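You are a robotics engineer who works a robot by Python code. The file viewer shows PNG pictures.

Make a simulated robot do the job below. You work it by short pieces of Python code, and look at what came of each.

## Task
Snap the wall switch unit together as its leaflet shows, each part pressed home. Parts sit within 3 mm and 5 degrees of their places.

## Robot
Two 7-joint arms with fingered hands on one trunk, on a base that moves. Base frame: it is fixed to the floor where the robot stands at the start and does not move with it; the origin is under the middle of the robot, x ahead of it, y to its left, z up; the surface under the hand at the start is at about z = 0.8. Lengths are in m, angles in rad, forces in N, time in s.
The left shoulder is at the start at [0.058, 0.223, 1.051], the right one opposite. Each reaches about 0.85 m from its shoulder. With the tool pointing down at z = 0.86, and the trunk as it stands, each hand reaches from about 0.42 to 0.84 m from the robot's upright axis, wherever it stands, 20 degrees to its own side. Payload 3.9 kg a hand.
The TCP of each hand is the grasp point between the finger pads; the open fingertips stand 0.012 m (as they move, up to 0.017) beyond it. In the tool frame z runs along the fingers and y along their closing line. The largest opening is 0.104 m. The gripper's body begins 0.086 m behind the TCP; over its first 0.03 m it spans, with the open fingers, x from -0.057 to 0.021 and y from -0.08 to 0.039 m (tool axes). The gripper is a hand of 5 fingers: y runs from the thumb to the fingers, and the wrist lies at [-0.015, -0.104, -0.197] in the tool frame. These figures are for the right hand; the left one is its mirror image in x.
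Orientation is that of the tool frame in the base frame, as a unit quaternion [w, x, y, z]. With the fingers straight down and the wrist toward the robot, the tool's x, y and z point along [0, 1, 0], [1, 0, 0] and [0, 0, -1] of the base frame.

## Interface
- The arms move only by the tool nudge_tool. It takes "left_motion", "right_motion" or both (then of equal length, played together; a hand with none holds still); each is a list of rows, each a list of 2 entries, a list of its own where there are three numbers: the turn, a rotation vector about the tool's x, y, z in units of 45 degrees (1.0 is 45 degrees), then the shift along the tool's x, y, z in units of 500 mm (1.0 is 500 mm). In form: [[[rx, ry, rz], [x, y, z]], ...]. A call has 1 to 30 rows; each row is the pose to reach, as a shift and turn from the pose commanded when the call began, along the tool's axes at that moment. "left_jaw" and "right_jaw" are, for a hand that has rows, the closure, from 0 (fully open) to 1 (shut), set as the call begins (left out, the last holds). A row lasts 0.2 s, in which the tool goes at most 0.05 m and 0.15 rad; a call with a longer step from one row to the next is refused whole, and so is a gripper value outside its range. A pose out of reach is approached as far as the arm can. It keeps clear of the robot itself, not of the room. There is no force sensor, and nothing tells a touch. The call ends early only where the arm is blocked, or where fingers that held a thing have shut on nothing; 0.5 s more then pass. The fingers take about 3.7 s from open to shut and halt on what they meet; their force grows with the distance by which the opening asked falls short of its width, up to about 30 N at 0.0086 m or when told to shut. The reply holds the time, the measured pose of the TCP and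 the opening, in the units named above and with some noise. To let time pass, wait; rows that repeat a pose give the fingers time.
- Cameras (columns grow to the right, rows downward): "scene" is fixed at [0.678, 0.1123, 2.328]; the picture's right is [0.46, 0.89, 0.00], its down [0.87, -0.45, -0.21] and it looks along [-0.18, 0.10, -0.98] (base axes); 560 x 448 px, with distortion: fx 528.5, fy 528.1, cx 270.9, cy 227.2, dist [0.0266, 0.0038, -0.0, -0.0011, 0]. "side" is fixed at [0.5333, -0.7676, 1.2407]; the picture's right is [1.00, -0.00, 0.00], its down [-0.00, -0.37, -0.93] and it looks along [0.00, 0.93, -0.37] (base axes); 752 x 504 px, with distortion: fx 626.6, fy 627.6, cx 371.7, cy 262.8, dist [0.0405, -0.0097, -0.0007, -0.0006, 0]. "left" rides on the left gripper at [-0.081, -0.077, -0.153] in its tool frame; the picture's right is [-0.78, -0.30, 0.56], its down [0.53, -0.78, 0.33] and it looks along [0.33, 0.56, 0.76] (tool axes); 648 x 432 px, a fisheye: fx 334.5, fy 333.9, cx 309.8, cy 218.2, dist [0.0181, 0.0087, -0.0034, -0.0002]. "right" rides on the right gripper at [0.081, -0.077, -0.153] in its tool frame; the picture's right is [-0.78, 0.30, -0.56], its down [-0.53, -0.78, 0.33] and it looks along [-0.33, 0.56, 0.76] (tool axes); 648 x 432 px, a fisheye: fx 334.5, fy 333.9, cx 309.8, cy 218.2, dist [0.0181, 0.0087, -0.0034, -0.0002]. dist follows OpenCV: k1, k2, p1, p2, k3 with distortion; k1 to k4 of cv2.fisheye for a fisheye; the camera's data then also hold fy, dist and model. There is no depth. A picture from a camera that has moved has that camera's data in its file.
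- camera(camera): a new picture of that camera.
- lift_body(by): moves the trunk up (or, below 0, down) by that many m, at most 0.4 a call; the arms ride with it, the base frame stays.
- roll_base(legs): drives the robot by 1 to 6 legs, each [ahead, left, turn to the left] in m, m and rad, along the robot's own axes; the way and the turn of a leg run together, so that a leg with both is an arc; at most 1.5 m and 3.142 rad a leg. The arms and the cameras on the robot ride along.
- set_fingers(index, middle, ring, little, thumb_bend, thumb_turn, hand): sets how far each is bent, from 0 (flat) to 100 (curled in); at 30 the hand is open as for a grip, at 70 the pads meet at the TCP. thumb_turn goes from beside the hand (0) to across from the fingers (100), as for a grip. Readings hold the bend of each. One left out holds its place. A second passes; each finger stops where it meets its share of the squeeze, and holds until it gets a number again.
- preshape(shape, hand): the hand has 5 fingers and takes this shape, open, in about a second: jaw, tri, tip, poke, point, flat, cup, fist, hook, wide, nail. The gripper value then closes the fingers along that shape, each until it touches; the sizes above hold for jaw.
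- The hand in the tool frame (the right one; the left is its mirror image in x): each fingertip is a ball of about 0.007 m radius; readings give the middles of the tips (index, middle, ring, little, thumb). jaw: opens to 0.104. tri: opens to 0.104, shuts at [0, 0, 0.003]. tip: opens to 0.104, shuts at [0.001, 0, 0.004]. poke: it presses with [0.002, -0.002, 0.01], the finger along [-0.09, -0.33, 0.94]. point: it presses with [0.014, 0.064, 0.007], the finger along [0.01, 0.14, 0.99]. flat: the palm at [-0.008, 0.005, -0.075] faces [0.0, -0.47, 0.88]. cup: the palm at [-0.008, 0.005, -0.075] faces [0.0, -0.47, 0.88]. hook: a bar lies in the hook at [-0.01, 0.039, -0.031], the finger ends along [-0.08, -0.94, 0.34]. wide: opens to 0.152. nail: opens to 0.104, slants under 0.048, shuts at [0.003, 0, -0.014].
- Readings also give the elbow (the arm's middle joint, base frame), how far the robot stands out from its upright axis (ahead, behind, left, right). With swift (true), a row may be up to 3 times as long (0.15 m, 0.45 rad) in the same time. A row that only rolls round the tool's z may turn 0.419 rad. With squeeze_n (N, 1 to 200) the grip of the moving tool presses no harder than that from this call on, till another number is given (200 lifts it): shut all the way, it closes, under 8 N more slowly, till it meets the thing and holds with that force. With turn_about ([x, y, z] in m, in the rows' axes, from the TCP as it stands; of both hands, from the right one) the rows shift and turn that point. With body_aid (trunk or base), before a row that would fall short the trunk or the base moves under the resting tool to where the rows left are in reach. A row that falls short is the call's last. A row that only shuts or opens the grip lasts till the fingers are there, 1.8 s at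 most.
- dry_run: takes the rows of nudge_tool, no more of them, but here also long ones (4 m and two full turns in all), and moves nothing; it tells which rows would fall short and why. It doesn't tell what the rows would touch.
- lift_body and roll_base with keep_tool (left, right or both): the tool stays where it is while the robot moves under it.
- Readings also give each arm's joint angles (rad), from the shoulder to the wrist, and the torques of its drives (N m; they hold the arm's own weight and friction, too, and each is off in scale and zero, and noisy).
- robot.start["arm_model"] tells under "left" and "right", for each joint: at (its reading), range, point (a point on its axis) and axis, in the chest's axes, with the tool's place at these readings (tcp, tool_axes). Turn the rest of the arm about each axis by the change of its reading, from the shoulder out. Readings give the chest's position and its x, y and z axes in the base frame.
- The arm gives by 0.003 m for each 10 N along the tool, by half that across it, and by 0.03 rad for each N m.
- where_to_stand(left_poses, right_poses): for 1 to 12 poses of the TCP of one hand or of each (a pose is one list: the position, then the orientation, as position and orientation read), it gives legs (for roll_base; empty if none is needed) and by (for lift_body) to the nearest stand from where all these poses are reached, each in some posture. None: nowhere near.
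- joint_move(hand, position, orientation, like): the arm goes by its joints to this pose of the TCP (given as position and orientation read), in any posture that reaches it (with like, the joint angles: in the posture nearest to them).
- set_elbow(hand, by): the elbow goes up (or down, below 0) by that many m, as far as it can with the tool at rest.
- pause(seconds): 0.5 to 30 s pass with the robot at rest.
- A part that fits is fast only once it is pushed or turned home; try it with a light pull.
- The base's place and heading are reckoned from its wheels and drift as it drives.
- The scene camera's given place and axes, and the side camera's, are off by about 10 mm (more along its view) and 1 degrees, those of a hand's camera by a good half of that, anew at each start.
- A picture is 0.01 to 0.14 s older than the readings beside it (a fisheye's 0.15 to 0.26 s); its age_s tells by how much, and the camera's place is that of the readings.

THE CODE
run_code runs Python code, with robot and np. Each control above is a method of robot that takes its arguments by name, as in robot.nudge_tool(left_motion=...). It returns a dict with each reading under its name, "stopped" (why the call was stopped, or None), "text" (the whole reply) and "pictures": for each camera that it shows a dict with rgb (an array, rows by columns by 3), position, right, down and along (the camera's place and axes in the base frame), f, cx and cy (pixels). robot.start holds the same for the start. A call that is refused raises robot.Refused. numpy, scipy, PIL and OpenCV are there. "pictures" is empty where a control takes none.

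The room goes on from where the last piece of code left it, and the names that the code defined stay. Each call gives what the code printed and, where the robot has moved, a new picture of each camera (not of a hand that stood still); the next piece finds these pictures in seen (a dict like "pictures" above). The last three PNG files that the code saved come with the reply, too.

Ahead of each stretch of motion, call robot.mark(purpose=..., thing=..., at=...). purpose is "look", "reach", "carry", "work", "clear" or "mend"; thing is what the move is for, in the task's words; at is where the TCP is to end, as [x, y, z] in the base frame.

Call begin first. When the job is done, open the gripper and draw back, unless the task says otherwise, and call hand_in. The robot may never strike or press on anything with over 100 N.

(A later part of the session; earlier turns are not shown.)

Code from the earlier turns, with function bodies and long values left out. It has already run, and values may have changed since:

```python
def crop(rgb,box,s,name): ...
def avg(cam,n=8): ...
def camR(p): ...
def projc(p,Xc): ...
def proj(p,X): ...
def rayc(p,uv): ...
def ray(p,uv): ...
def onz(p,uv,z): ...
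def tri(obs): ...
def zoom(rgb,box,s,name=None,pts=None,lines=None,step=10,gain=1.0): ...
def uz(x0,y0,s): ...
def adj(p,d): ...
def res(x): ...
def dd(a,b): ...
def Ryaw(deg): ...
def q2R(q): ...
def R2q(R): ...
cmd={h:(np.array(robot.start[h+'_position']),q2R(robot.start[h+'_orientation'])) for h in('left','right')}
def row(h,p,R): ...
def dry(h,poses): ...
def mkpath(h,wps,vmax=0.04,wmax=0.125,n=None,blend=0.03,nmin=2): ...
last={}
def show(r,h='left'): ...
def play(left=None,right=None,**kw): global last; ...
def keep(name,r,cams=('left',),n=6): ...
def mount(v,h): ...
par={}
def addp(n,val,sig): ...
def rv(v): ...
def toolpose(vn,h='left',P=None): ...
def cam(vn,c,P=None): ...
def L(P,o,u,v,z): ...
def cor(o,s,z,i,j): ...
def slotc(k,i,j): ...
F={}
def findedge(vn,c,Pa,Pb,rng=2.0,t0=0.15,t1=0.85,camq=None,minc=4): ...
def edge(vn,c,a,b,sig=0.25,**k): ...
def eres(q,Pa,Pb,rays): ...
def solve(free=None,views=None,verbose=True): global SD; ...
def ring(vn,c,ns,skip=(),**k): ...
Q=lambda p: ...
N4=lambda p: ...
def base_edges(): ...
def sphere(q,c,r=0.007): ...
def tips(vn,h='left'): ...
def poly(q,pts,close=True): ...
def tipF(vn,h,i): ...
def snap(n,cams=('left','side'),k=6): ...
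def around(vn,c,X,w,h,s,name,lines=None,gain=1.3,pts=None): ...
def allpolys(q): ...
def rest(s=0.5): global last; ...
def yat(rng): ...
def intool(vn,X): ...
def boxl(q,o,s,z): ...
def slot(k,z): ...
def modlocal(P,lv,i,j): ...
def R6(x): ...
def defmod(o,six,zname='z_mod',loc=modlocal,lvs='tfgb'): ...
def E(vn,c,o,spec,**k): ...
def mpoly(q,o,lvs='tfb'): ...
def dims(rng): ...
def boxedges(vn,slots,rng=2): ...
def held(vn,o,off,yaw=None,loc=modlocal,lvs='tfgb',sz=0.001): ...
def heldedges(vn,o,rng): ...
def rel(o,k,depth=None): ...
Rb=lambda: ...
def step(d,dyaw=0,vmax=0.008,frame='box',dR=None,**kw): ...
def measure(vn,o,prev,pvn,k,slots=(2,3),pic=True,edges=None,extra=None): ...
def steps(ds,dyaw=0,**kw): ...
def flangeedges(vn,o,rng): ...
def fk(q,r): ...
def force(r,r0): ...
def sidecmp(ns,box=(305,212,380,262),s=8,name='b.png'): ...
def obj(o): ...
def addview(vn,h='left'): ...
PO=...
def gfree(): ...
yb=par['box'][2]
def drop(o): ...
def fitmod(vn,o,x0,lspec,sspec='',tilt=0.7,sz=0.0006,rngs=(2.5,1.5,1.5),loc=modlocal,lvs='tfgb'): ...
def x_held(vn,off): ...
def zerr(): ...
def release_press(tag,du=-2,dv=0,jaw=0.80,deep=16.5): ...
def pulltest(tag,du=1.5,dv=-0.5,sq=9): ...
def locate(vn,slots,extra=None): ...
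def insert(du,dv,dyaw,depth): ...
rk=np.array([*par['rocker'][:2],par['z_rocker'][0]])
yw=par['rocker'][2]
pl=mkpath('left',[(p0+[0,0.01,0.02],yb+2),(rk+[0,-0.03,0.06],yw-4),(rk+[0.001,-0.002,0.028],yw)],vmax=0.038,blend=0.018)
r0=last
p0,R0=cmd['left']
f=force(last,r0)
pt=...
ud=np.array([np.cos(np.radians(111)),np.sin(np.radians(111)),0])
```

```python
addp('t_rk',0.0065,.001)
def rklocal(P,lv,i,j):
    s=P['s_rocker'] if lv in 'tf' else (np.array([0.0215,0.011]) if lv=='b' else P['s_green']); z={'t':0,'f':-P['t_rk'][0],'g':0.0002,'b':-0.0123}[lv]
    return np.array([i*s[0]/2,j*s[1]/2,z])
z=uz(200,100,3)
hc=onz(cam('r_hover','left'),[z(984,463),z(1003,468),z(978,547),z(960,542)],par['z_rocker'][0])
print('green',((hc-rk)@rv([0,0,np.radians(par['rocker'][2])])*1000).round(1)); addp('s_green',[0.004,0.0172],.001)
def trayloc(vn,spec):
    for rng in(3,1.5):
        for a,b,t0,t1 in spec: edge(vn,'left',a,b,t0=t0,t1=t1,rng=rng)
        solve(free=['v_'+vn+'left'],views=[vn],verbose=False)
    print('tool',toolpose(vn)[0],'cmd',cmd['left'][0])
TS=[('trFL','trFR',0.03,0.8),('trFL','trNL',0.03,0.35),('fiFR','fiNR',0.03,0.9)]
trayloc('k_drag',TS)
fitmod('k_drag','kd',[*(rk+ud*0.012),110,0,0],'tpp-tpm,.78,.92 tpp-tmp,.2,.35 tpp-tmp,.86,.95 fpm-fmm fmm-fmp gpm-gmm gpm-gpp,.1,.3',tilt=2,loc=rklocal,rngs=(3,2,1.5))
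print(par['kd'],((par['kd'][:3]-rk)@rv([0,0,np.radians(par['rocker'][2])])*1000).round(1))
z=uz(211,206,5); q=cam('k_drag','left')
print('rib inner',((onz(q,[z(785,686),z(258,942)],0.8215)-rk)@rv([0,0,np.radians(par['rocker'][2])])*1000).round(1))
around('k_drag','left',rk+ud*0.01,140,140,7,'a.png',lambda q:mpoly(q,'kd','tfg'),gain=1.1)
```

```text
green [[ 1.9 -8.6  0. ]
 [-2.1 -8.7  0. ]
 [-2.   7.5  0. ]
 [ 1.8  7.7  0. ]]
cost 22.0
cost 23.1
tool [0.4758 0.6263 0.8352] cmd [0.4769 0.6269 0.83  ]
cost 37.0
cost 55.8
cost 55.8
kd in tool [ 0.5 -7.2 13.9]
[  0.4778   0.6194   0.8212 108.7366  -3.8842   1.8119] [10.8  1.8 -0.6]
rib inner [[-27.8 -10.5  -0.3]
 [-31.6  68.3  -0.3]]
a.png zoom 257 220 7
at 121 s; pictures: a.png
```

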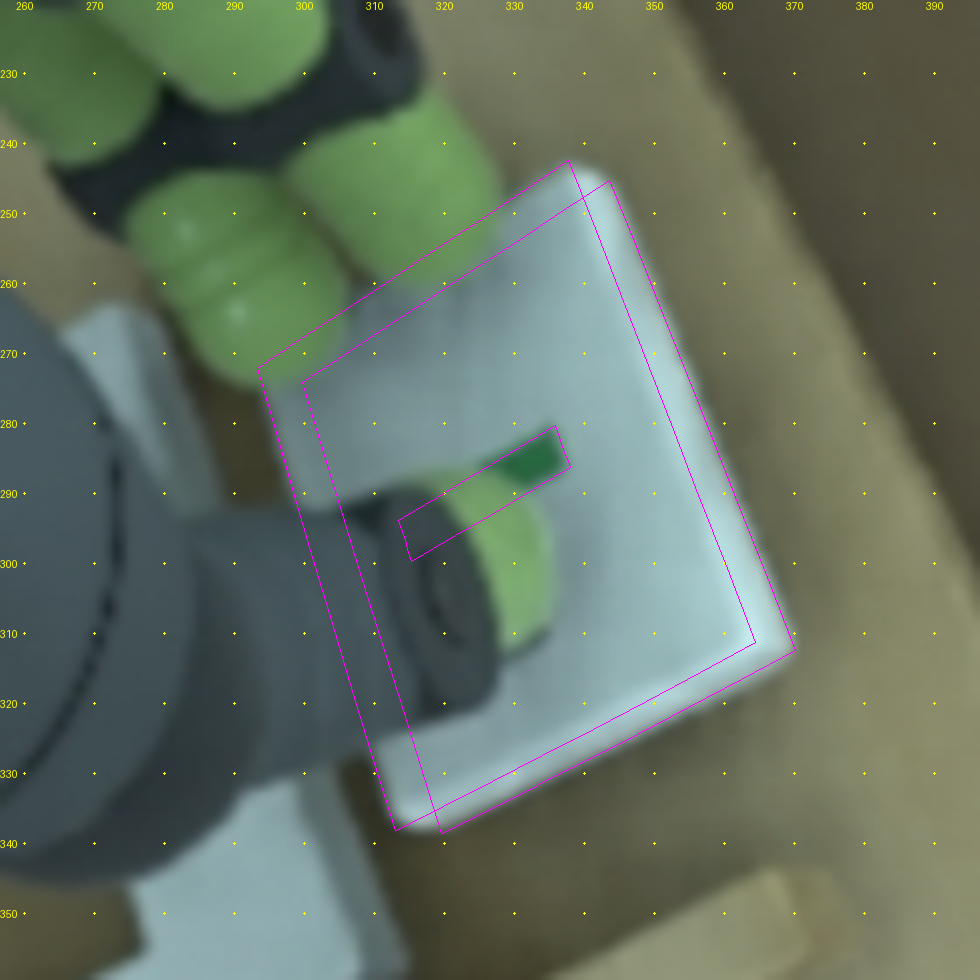

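```python
pt,R0=cmd['left']
play([(pt+ud*d,R0) for d in(0.003,0.007,0.010)]); print('F',force(last,r0),zerr())
robot.mark(purpose='reach',thing='rocker',at=(rk+ud*0.019).round(4).tolist())
pt,R0=cmd['left']
play([(pt+[0,0,0.005],R0),(pt+[0,0,0.010],R0)])
play([(pt+[0,0,0.0105]-ud*d,R0) for d in(0.002,0.005,0.008,0.010,0.011,0.011)],left_jaw=0.49); rest(); snap('k_open')
trayloc('k_open',TS[:2]+[('fiFR','fiNR',0.25,0.8)])
around('k_open','left',rk+ud*0.017,180,180,6,'a.png',lambda q:mpoly(q,'kd','tg'),gain=1.1)
```

```text
t 121.6 stopped None pos [0.4735 0.6361 0.8337] err mm [ 0.2 -0.2  3.7] rot err deg [ 0.04 -0.23  0.04] w 0.0151
 tips [[-0.0093, 0.0138, 0.0038], [0.0094, 0.0144, 0.0043], [0.0253, -0.0068, -0.0551], [0.0351, -0.0083, -0.061], [-0.0003, -0.0155, 0.003]] bend [64.0, 65.0, 95.0, 96.0, 64.0, 100.0]
 q [2.063, 1.18, -2.117, 1.255, 1.166, -1.621, 1.974] tau [10.83, -3.55, 5.27, -2.29, -0.6, -0.13, -0.07] elbow [0.1952, 0.5218, 1.0884] base [0.0003, 0.0012, 0.002] chest [0.0199, 0.0005, 1.0578]
F [ 0.3454 -1.3211  3.7687] 3.7000000000000366
t 122.4 stopped None pos [0.4726 0.6383 0.843 ] err mm [-0.7  2.   3. ] rot err deg [ 0.13 -0.09 -0.07] w 0.015
 tips [[-0.0093, 0.0138, 0.0038], [0.0088, 0.0152, 0.0031], [0.0253, -0.0068, -0.0551], [0.0351, -0.0083, -0.061], [-0.0003, -0.0155, 0.003]] bend [64.0, 64.0, 95.0, 96.0, 64.0, 100.0]
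 q [2.079, 1.185, -2.11, 1.255, 1.161, -1.641, 1.96] tau [11.61, -4.76, 6.21, -2.16, -0.75, -0.11, -0.04] elbow [0.1898, 0.5227, 1.0871] base [0.0003, 0.0012, 0.002] chest [0.0203, 0.0013, 1.0573]
t 124.4 stopped None pos [0.4757 0.6265 0.8421] err mm [-1.6  0.5  1.6] rot err deg [0.   0.   0.04] w 0.052
 tips [[-0.0093, 0.0331, 0.0039], [0.0088, 0.0344, 0.0035], [0.0253, -0.0068, -0.0551], [0.0351, -0.0083, -0.061], [-0.0011, -0.0341, 0.0027]] bend [50.0, 49.0, 95.0, 96.0, 50.0, 100.0]
 q [2.075, 1.173, -2.101, 1.279, 1.166, -1.663, 1.988] tau [12.52, -4.4, 6.5, -1.88, -0.77, -0.24, 0.03] elbow [0.1954, 0.5185, 1.088] base [0.0003, 0.0012, 0.002] chest [0.0204, 0.0014, 1.0573]
t 124.9 stopped None pos [0.4758 0.6266 0.8422] err mm [-1.5  0.6  1.7] rot err deg [-0.09 -0.13 -0.07] w 0.052
 tips [[-0.0093, 0.0331, 0.0039], [0.0088, 0.0344, 0.0035], [0.0253, -0.0068, -0.0551], [0.0351, -0.0083, -0.061], [-0.0011, -0.0341, 0.0027]] bend [50.0, 49.0, 95.0, 96.0, 50.0, 100.0]
 q [2.075, 1.175, -2.1, 1.279, 1.166, -1.663, 1.988] tau [12.06, -4.38, 6.35, -2.31, -0.73, -0.13, -0.02] elbow [0.1954, 0.5185, 1.088] base [0.0003, 0.0012, 0.002] chest [0.0204, 0.0014, 1.0573]
k_open settled [0.4764 0.6259 0.8423] err [-0.9 -0.1  1.8] [-0.01 -0.11 -0.07]
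cost 26.9
cost 20.6
tool [0.4752 0.6255 0.8433] cmd [0.4773 0.626  0.8405]
a.png zoom 241 190 6
at 125 s; pictures: scene, left, side, a.png
```

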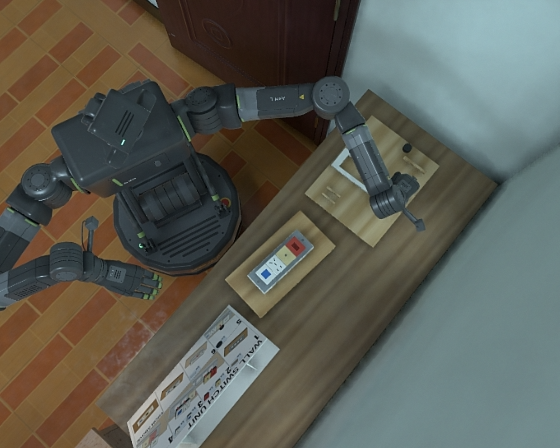

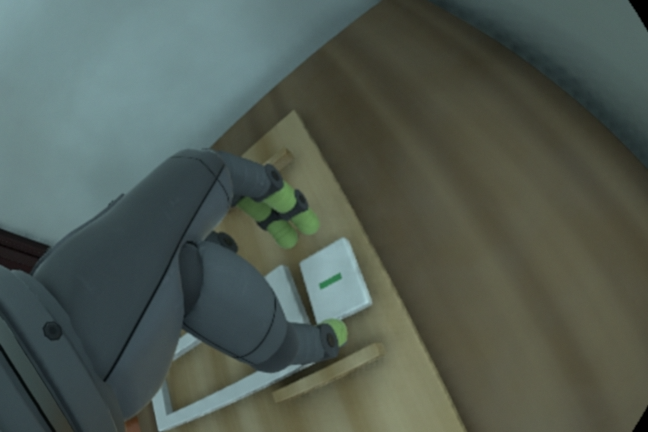

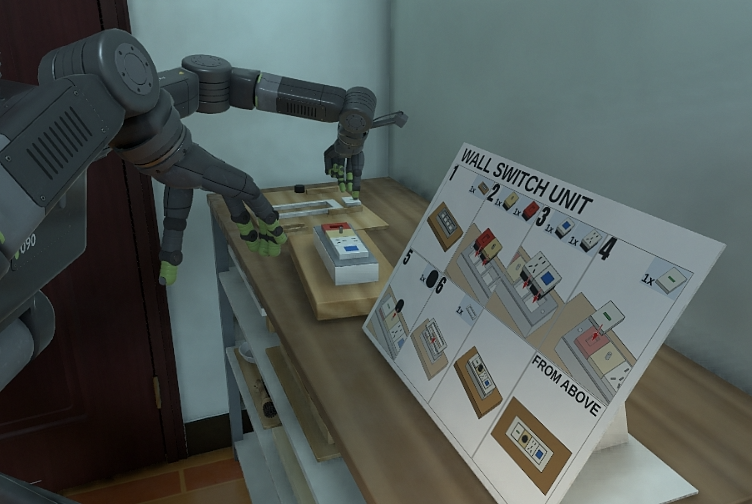

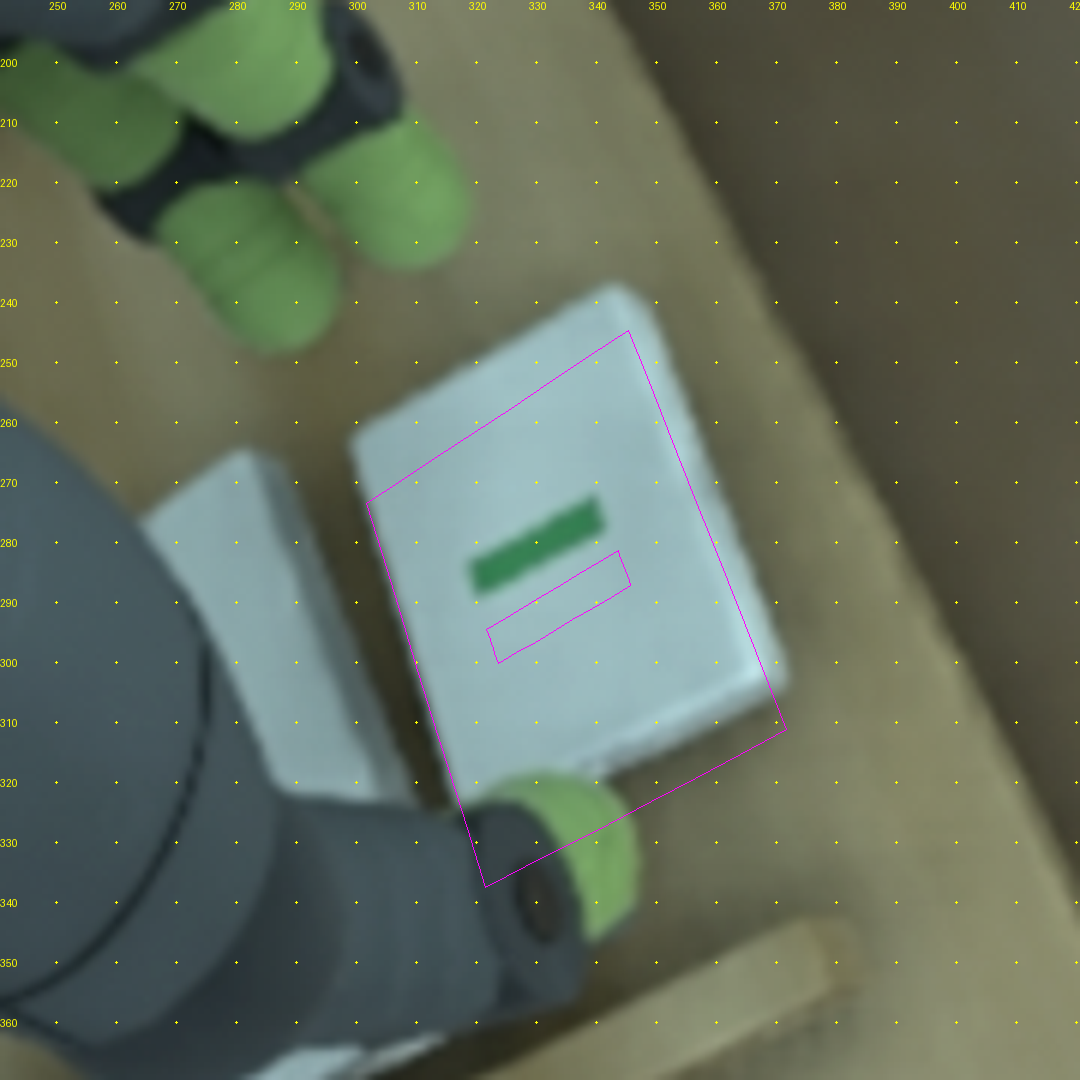

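```python
par['s_green']=np.array([0.004,0.0163])
GS='gpp-gpm gmp-gmm gpm-gmm gpp-gmp'
fitmod('k_open','ko',[*(rk+ud*0.0175+[-0.001,0,0]),107,0,0],'tpp-tpm tpp-tmp,.1,.85 fpm-fmm fmm-fmp,.1,.5 '+GS,tilt=0.1,sz=0.0005,loc=rklocal,rngs=(2.5,2,1.5))
print(par['ko'],((par['ko'][:3]-rk)@rv([0,0,np.radians(par['rocker'][2])])*1000).round(1))
around('k_open','left',rk+ud*0.017,120,120,7,'a.png',lambda q:mpoly(q,'ko','tfg'),gain=1.1)
```

```text
cost 51.7
cost 48.7
cost 47.9
ko in tool [-0.5  0.2 22.1]
[  0.4757   0.6259   0.8213 106.351   -0.0406   0.0138] [17.7  1.6 -0.5]
a.png zoom 271 220 7
at 125 s; pictures: a.png
```

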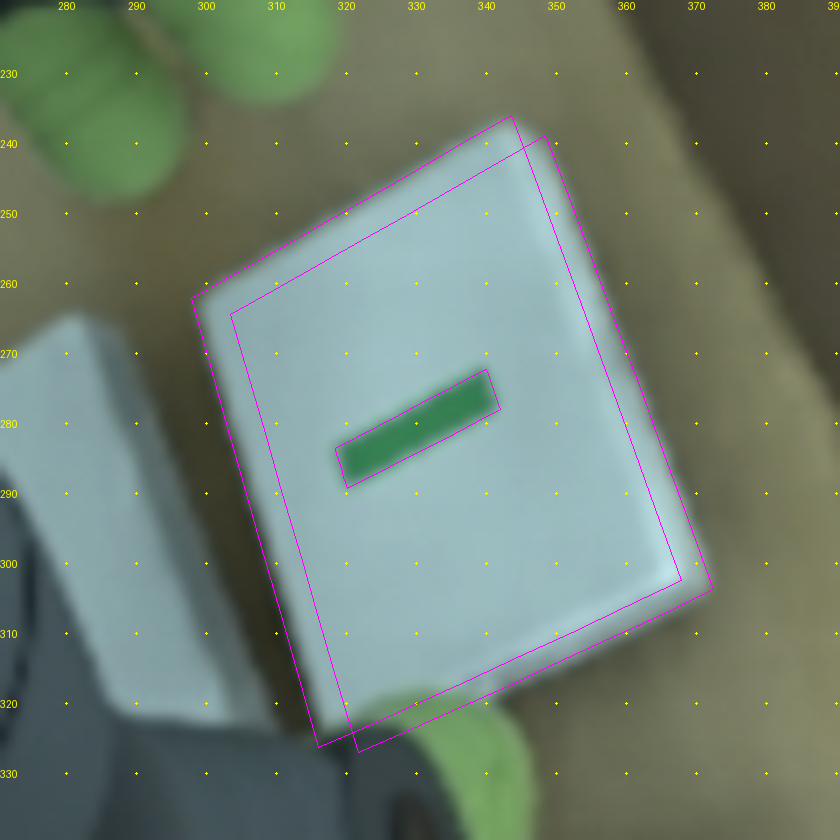

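```python
p0,R0=cmd['left']; r0=last
play(mkpath('left',[((p0[0],p0[1]+0.0012,0.8198),106.6)],vmax=0.01)); print(force(last,r0))
play([cmd['left']],left_jaw=1.0,squeeze_n=11)
if last['left_width']>0.043: rest()
snap('k_grip')
around('k_grip','left',par['ko'][:3],150,140,7,'a.png',lambda q:mpoly(q,'ko','tg'),gain=1.1)
around('k_grip','side',par['ko'][:3],70,45,12,'b.png',gain=1.4)
```

```text
t 126.2 stopped None pos [0.4764 0.6296 0.8221] err mm [-0.9  2.4  2.3] rot err deg [-0.11 -0.02 -0.31] w 0.0521
 tips [[-0.0093, 0.0331, 0.0039], [0.0088, 0.0344, 0.0035], [0.0253, -0.0068, -0.0551], [0.0351, -0.0083, -0.061], [-0.0011, -0.0341, 0.0027]] bend [50.0, 49.0, 95.0, 96.0, 50.0, 100.0]
 q [2.032, 1.187, -2.103, 1.293, 1.147, -1.602, 1.983] tau [11.72, -4.48, 6.24, -2.42, -0.69, -0.05, 0.02] elbow [0.191, 0.5182, 1.0804] base [0.0003, 0.0012, 0.002] chest [0.0204, 0.0014, 1.0573]
[-0.3686 -0.2568  0.8077]
t 127.6 stopped None pos [0.4767 0.6295 0.8223] err mm [-0.6  2.3  2.5] rot err deg [-0.1  -0.13 -0.31] w 0.041
 tips [[-0.0099, 0.0281, 0.0036], [0.0088, 0.0274, 0.0039], [0.0247, -0.0069, -0.0605], [0.0361, -0.0076, -0.067], [-0.0004, -0.0284, 0.0039]] bend [54.0, 54.0, 99.0, 100.0, 54.0, 100.0]
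 q [2.032, 1.187, -2.103, 1.293, 1.147, -1.602, 1.983] tau [11.86, -4.05, 6.32, -2.09, -0.74, -0.12, -0.01] elbow [0.191, 0.5182, 1.0804] base [0.0003, 0.0012, 0.002] chest [0.0204, 0.0014, 1.0573]
k_grip settled [0.4767 0.6284 0.8223] err [-0.6  1.2  2.5] [-0.12 -0.13 -0.33]
a.png zoom 234 209 7
b.png zoom 315 177 12
at 128 s; pictures: scene, left, side, a.png, b.png
```

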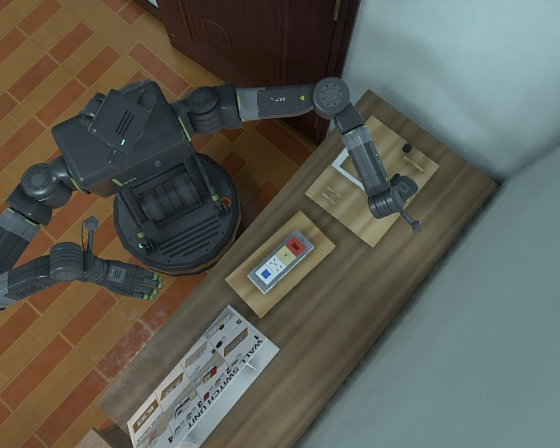

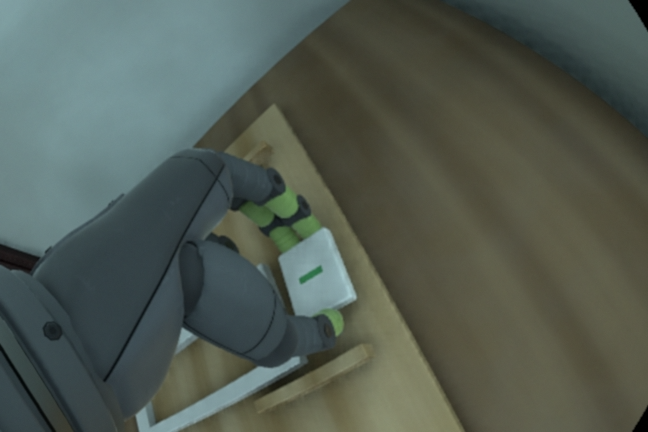

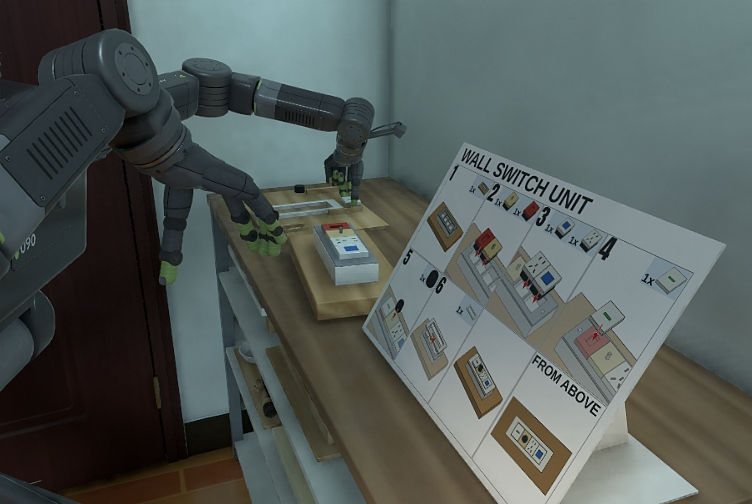

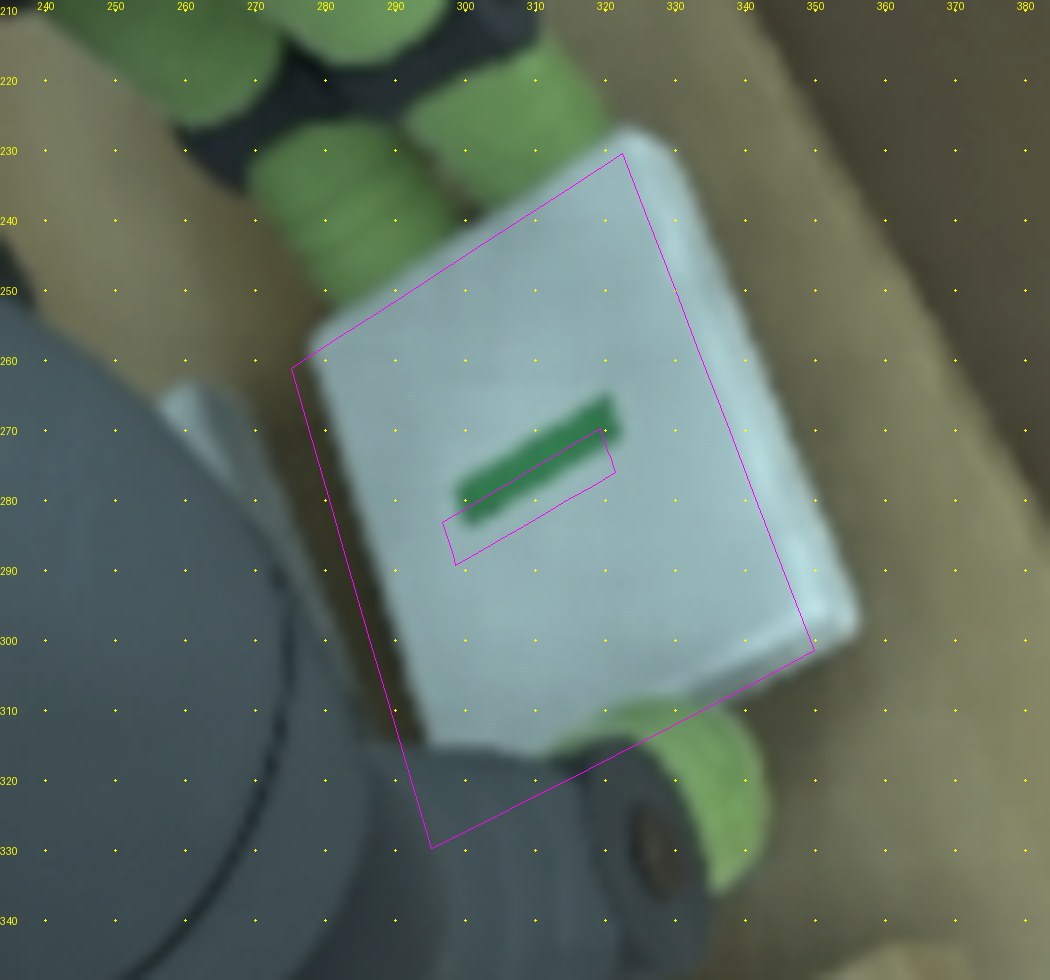

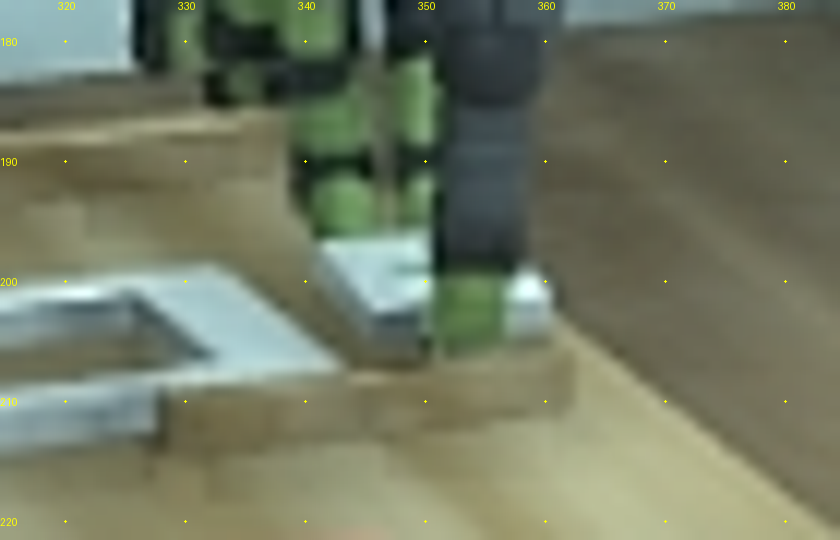

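```python
KS='tpp-tpm tpp-tmp,.1,.7 fpm-fmm fmm-fmp,.08,.35 '+GS
fitmod('k_grip','kg',x_held('k_grip',[-0.0005,-0.0012,0.0005]),KS,tilt=0.5,loc=rklocal,rngs=(3,2,1.5)); off=intool('k_grip',par['kg'][:3]); dy=par['kg'][3]-x_held('k_grip',off)[3]; print(dy)
tgt=slot(0,0.892)+Rb()@np.array([-np.clip(off[1],-.003,.001),-0.0005-np.clip(off[0],-.002,.002),0])
robot.mark(purpose='carry',thing='rocker',at=[float(tgt[0]),float(tgt[1]),0.885])
p0=cmd['left'][0]
pl=mkpath('left',[(p0+[0,0,0.04],106.6),(tgt+[0,0.11,0.03],yb+25),(tgt+[0,0,0.025],yb),(tgt,yb)],vmax=0.03,blend=0.016)
print(len(pl)); print(np.array([p for p,R in pl])[-7:])
play(pl); rest(); snap('k_rim')
around('k_rim','left',slot(1.5,0.88),420,320,3,'a.png',lambda q:[poly(q,Q('box')),poly(q,Q('bd'))],gain=1.3)
around('k_rim','side',slot(0,0.88),70,50,12,'b.png')
```

```text
cost 45.8
cost 42.9
cost 43.4
kg in tool [-0.2 -0.   0.9]
-1.6890423574671587
18
[[0.4629 0.3967 0.9202]
 [0.4625 0.3696 0.921 ]
 [0.4625 0.3414 0.9197]
 [0.4625 0.3131 0.9184]
 [0.4625 0.2874 0.9147]
 [0.4625 0.2816 0.9014]
 [0.4625 0.2816 0.892 ]]
t 131.7 stopped None pos [0.4619 0.2814 0.8925] err mm [-0.6 -0.2  0.5] rot err deg [-0.11  0.23 -0.18] w 0.0406
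 tips [[-0.0099, 0.0281, 0.0036], [0.0088, 0.0274, 0.0039], [0.025, -0.0051, -0.0652], [0.0366, -0.006, -0.07], [-0.0005, -0.029, 0.004]] bend [54.0, 54.0, 100.0, 100.0, 54.0, 100.0]
 q [2.26, 1.171, -2.018, 2.269, 1.103, -1.346, 1.421] tau [10.57, -3.88, 7.11, -1.9, -0.69, 0.24, -0.07] elbow [0.1858, 0.5177, 1.1161] base [0.0003, 0.0012, 0.002] chest [0.0187, 0.0017, 1.0574]
t 132.2 stopped None pos [0.4618 0.2815 0.8928] err mm [-0.7 -0.1  0.8] rot err deg [-0.11  0.23 -0.18] w 0.0406
 tips [[-0.0099, 0.0281, 0.0036], [0.0088, 0.0274, 0.0039], [0.025, -0.0051, -0.0652], [0.0366, -0.006, -0.07], [-0.0005, -0.029, 0.004]] bend [54.0, 54.0, 100.0, 100.0, 54.0, 100.0]
 q [2.26, 1.171, -2.018, 2.269, 1.103, -1.346, 1.419] tau [10.47, -3.78, 6.89, -2.03, -0.76, 0.28, -0.02] elbow [0.1858, 0.5177, 1.1161] base [0.0003, 0.0012, 0.002] chest [0.0186, 0.0017, 1.0574]
k_rim settled [0.461  0.2816 0.8929] err [-1.5 -0.   0.9] [-0.12  0.23 -0.2 ]
a.png zoom 193 65 3
b.png zoom 300 199 12
at 132 s; pictures: scene, left, side, a.png, b.png
```

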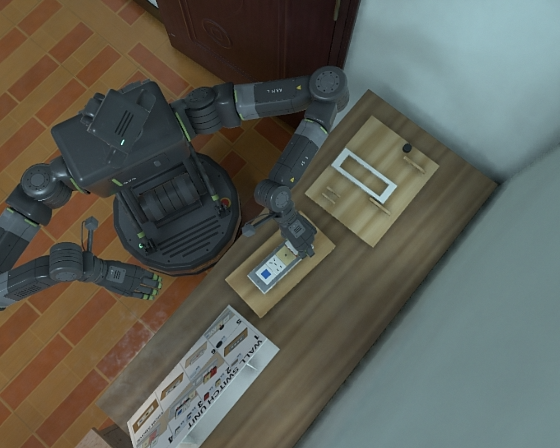

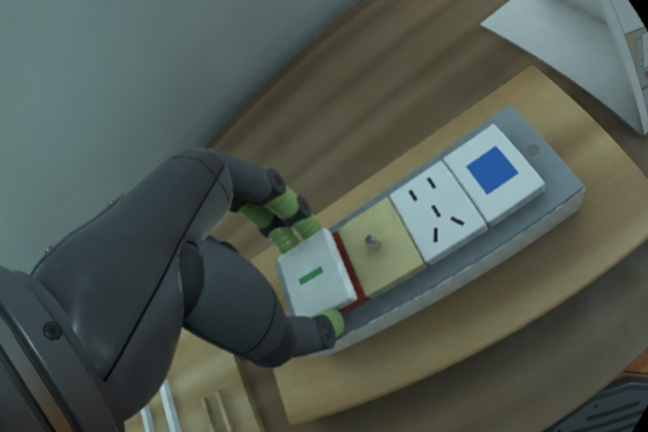

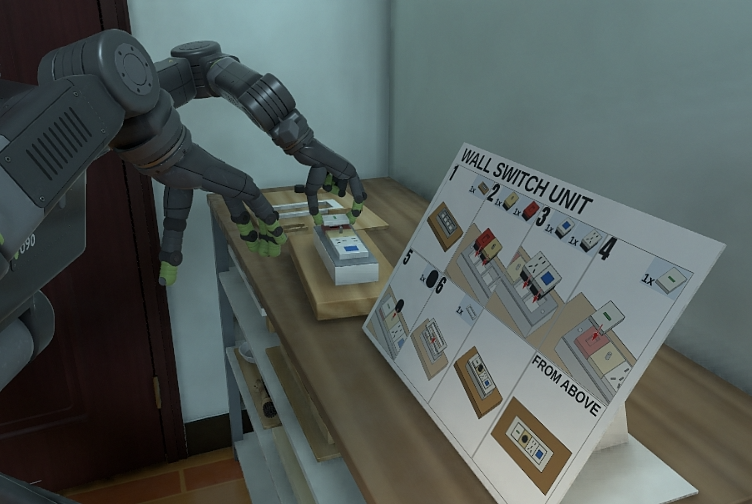

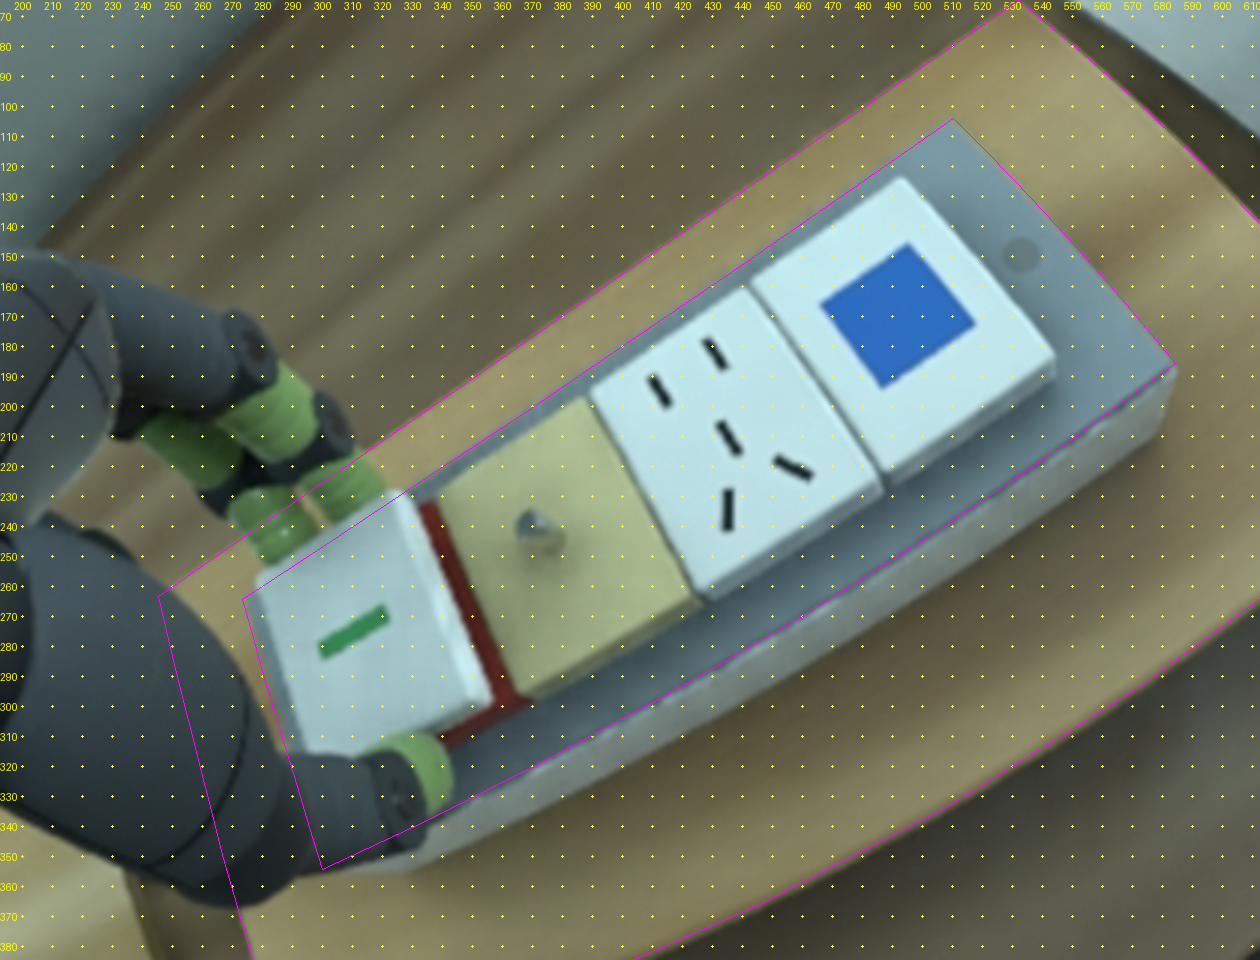

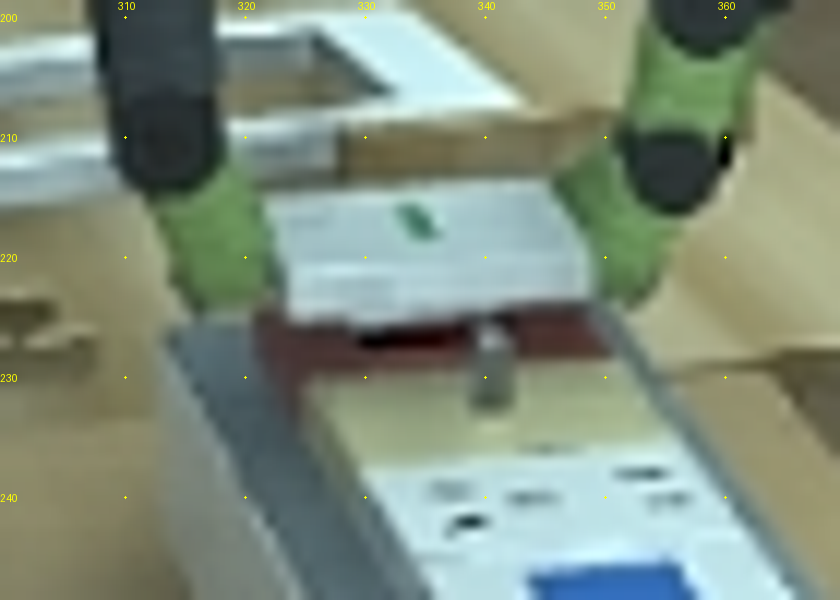

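```python
def boxloc(vn,far=0.35,more=()):
    for rng in(3,1.5):
        edge(vn,'left','boxFR','boxFL',t0=.02,t1=far,rng=rng); edge(vn,'left','boxFR','boxNR',rng=rng); edge(vn,'left','bdFR','bdNR',rng=rng); edge(vn,'left','bdFR','bdFL',t0=.03,t1=.45,rng=rng)
        for o,sp in more: E(vn,'left',o,sp,rng=min(rng,2))
        solve(free=['v_'+vn+'left'],views=[vn],verbose=False)
    p,R=toolpose(vn); print('tool',p,'err box frame',(Rb().T@(p-cmd['left'][0])*1000).round(1))
YS=[('ys','tpp-tpm tpp-tmp fmm-fmp')]
boxloc('k_rim',0.12,YS); boxloc('r_regrip',0.4,YS)
def redlocal(P,lv,i,j):
    return np.array([i*0.0115,j*0.00625,0]) if lv=='g' else modlocal(P,lv,i,j)
fitmod('r_regrip','rs',[*slot(0,0.8767),yb,0,0],'tpp-tmp,.3,.7 '+GS,tilt=0.1,sz=0.0002,loc=redlocal); rel('rs',0)
fitmod('k_rim','ss',[*slot(2,0.8767),yb,0,0],'tpp-tpm tpp-tmp tmm-tmp tpm-tmm',tilt=0.1,sz=0.0002); rel('ss',2)
fitmod('k_rim','bs',[*slot(3,0.8767),yb,0,0],'tpp-tpm tpp-tmp tmm-tmp tpm-tmm',tilt=0.1,sz=0.0002); rel('bs',3)
F['khc']=lambda P:P['kh'][:3]; PO.append(('k_rim','side','khc',uz(300,199,12)(417,221),0.3))
fitmod('k_rim','kh',x_held('k_rim',off),KS,'',tilt=0.7,loc=rklocal,rngs=(2,1.5)); rel('kh',0,0.0123)
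around('k_rim','left',slot(0.3,0.88),150,140,7,'a.png',lambda q:mpoly(q,'kh','tfg')+mpoly(q,'rs','t'),gain=1.2)
around('k_rim','side',slot(0,0.88),50,36,18,'b.png',lambda q:mpoly(q,'kh','b')+mpoly(q,'rs','g'))
```

```text
cost 25.0
cost 25.1
tool [0.4603 0.2815 0.8935] err box frame [-2.1  0.5  1.5]
cost 21.8
cost 23.1
tool [0.4634 0.2818 0.8788] err box frame [  1.   -0.  -13.2]
cost 29.8
cost 30.2
cost 29.9
rs in tool [ 0.3 -1.3  2.2]
top rel [-0.3 -0.   9.5] bottom rel [ -0.3  -0.  -17.6] yaw 0.4 tilt [-0.    0.01]
cost 40.0
cost 39.8
cost 39.8
ss in tool [-76.2   2.2  16.7]
top rel [ 0.3 -0.   9.2] bottom rel [  0.3  -0.  -17.9] yaw -0.03 tilt [-0.    0.05]
cost 70.1
cost 70.0
cost 70.1
bs in tool [-113.6    1.9   16.2]
top rel [0.2 0.5 9.6] bottom rel [  0.1   0.5 -17.5] yaw -0.01 tilt [-0.03  0.06]
cost 103.2
cost 104.3
kh in tool [-0.4 -0.7  0.4]
top rel [-2.8 -0.1 25.9] bottom rel [-2.9 -0.3 13.6] yaw -1.59 tilt [-1.12  0.38]
a.png zoom 261 196 7
b.png zoom 310 206 18
at 132 s; pictures: a.png, b.png
```

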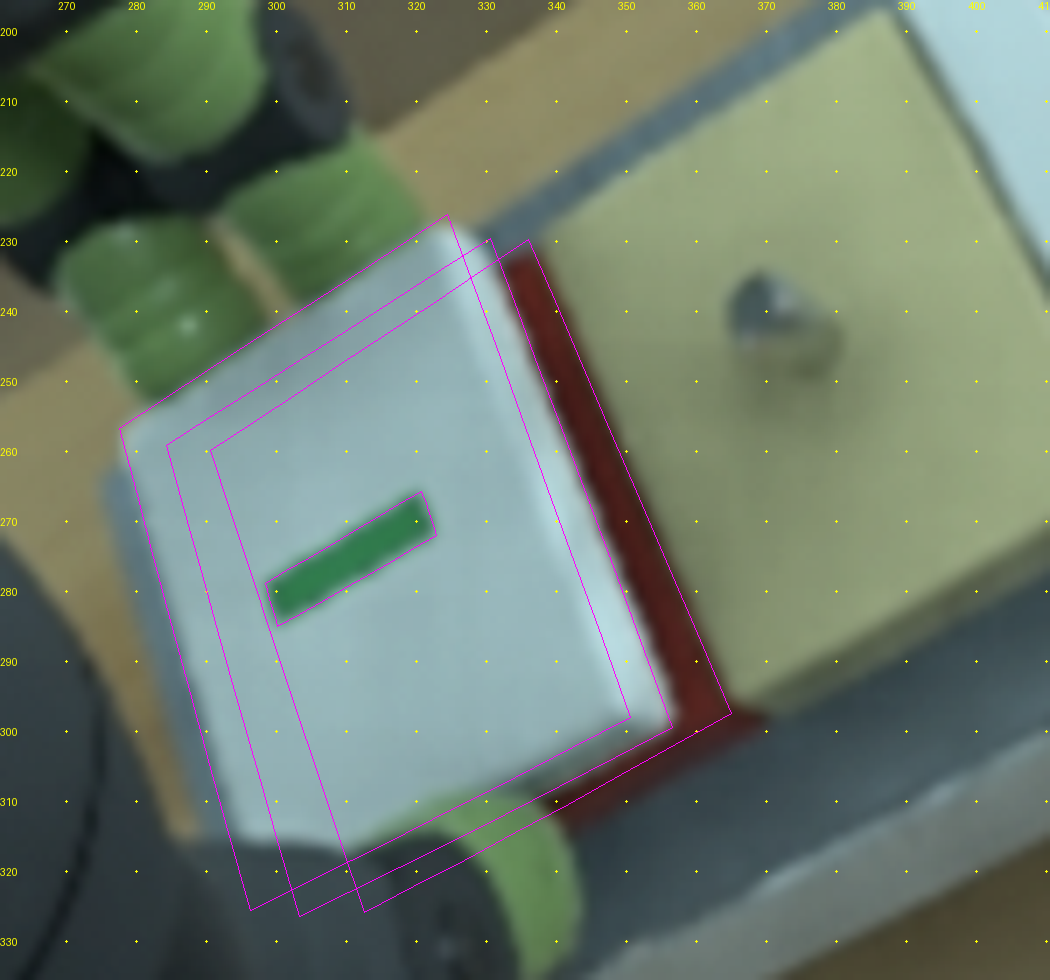

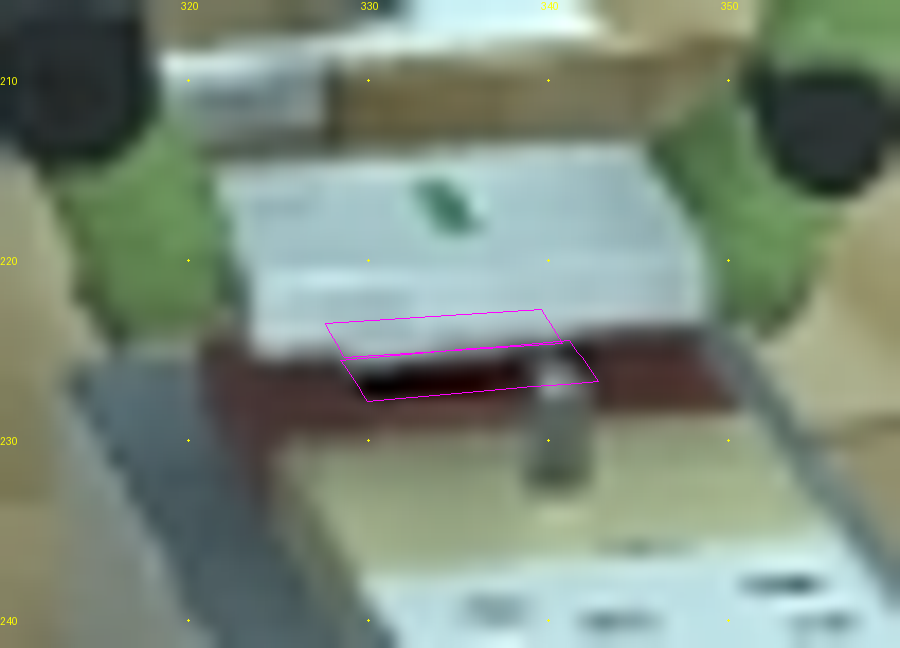

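```python
robot.mark(purpose='work',thing='rocker',at=[0.463,0.282,0.885])
r0=last
steps([[2.3,0.1,-0.5],[2.4,0.1,-1.5],[2.4,0.1,-3.5],[2.4,0.1,-5.5],[2.4,0.1,-7.5],[2.4,0.1,-8.3]],1.7); rest(); print(force(last,r0)); snap('k_in')
boxloc('k_in',0.12,YS)
fitmod('k_in','ki',x_held('k_in',off),KS,'',tilt=2,loc=rklocal,rngs=(2.5,2,1.5)); rel('ki',0,0.0123)
around('k_in','left',slot(0.3,0.88),150,140,7,'a.png',lambda q:mpoly(q,'ki','g'),gain=1.2)
sidecmp(['k_rim','k_in'],box=(308,205,363,245),s=11)
```

```text
t 133.7 stopped None pos [0.4635 0.2828 0.8862] err mm [-1.3  0.5  2.5] rot err deg [-0.12  0.23  0.05] w 0.0406
 tips [[-0.0099, 0.0281, 0.0036], [0.0088, 0.0274, 0.0039], [0.025, -0.0051, -0.0652], [0.0366, -0.006, -0.07], [-0.0005, -0.029, 0.004]] bend [54.0, 54.0, 100.0, 100.0, 54.0, 100.0]
 q [2.238, 1.159, -2.021, 2.264, 1.08, -1.351, 1.457] tau [9.63, -4.57, 6.62, -1.71, -0.67, 0.37, -0.01] elbow [0.1909, 0.5135, 1.1161] base [0.0003, 0.0012, 0.002] chest [0.0187, 0.0018, 1.0573]
t 134.2 stopped None pos [0.4635 0.2827 0.8861] err mm [-1.3  0.4  2.4] rot err deg [-0.14  0.39  0.05] w 0.0406
 tips [[-0.0099, 0.0281, 0.0036], [0.0088, 0.0274, 0.0039], [0.025, -0.0051, -0.0652], [0.0366, -0.006, -0.07], [-0.0005, -0.029, 0.004]] bend [54.0, 54.0, 100.0, 100.0, 54.0, 100.0]
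 q [2.238, 1.159, -2.021, 2.264, 1.08, -1.351, 1.457] tau [10.05, -4.52, 6.69, -1.68, -0.55, 0.33, -0.03] elbow [0.1909, 0.5135, 1.1161] base [0.0003, 0.0012, 0.002] chest [0.0187, 0.0018, 1.0574]
[0.5355 0.7309 0.6575]
k_in settled [0.4634 0.2819 0.8855] err [-1.4 -0.4  1.8] [-0.09  0.31  0.01]
cost 26.4
cost 34.9
tool [0.4635 0.2812 0.8847] err box frame [-1.5 -0.7  1. ]
cost 54.0
cost 54.6
cost 55.0
ki in tool [-0.  -0.5  0.6]
top rel [ 0.4 -0.9 16.9] bottom rel [ 0.3 -1.3  4.6] yaw -0.41 tilt [-1.51  0.22]
a.png zoom 254 199 7
at 134 s; pictures: scene, left, side, a.png, b.png
```

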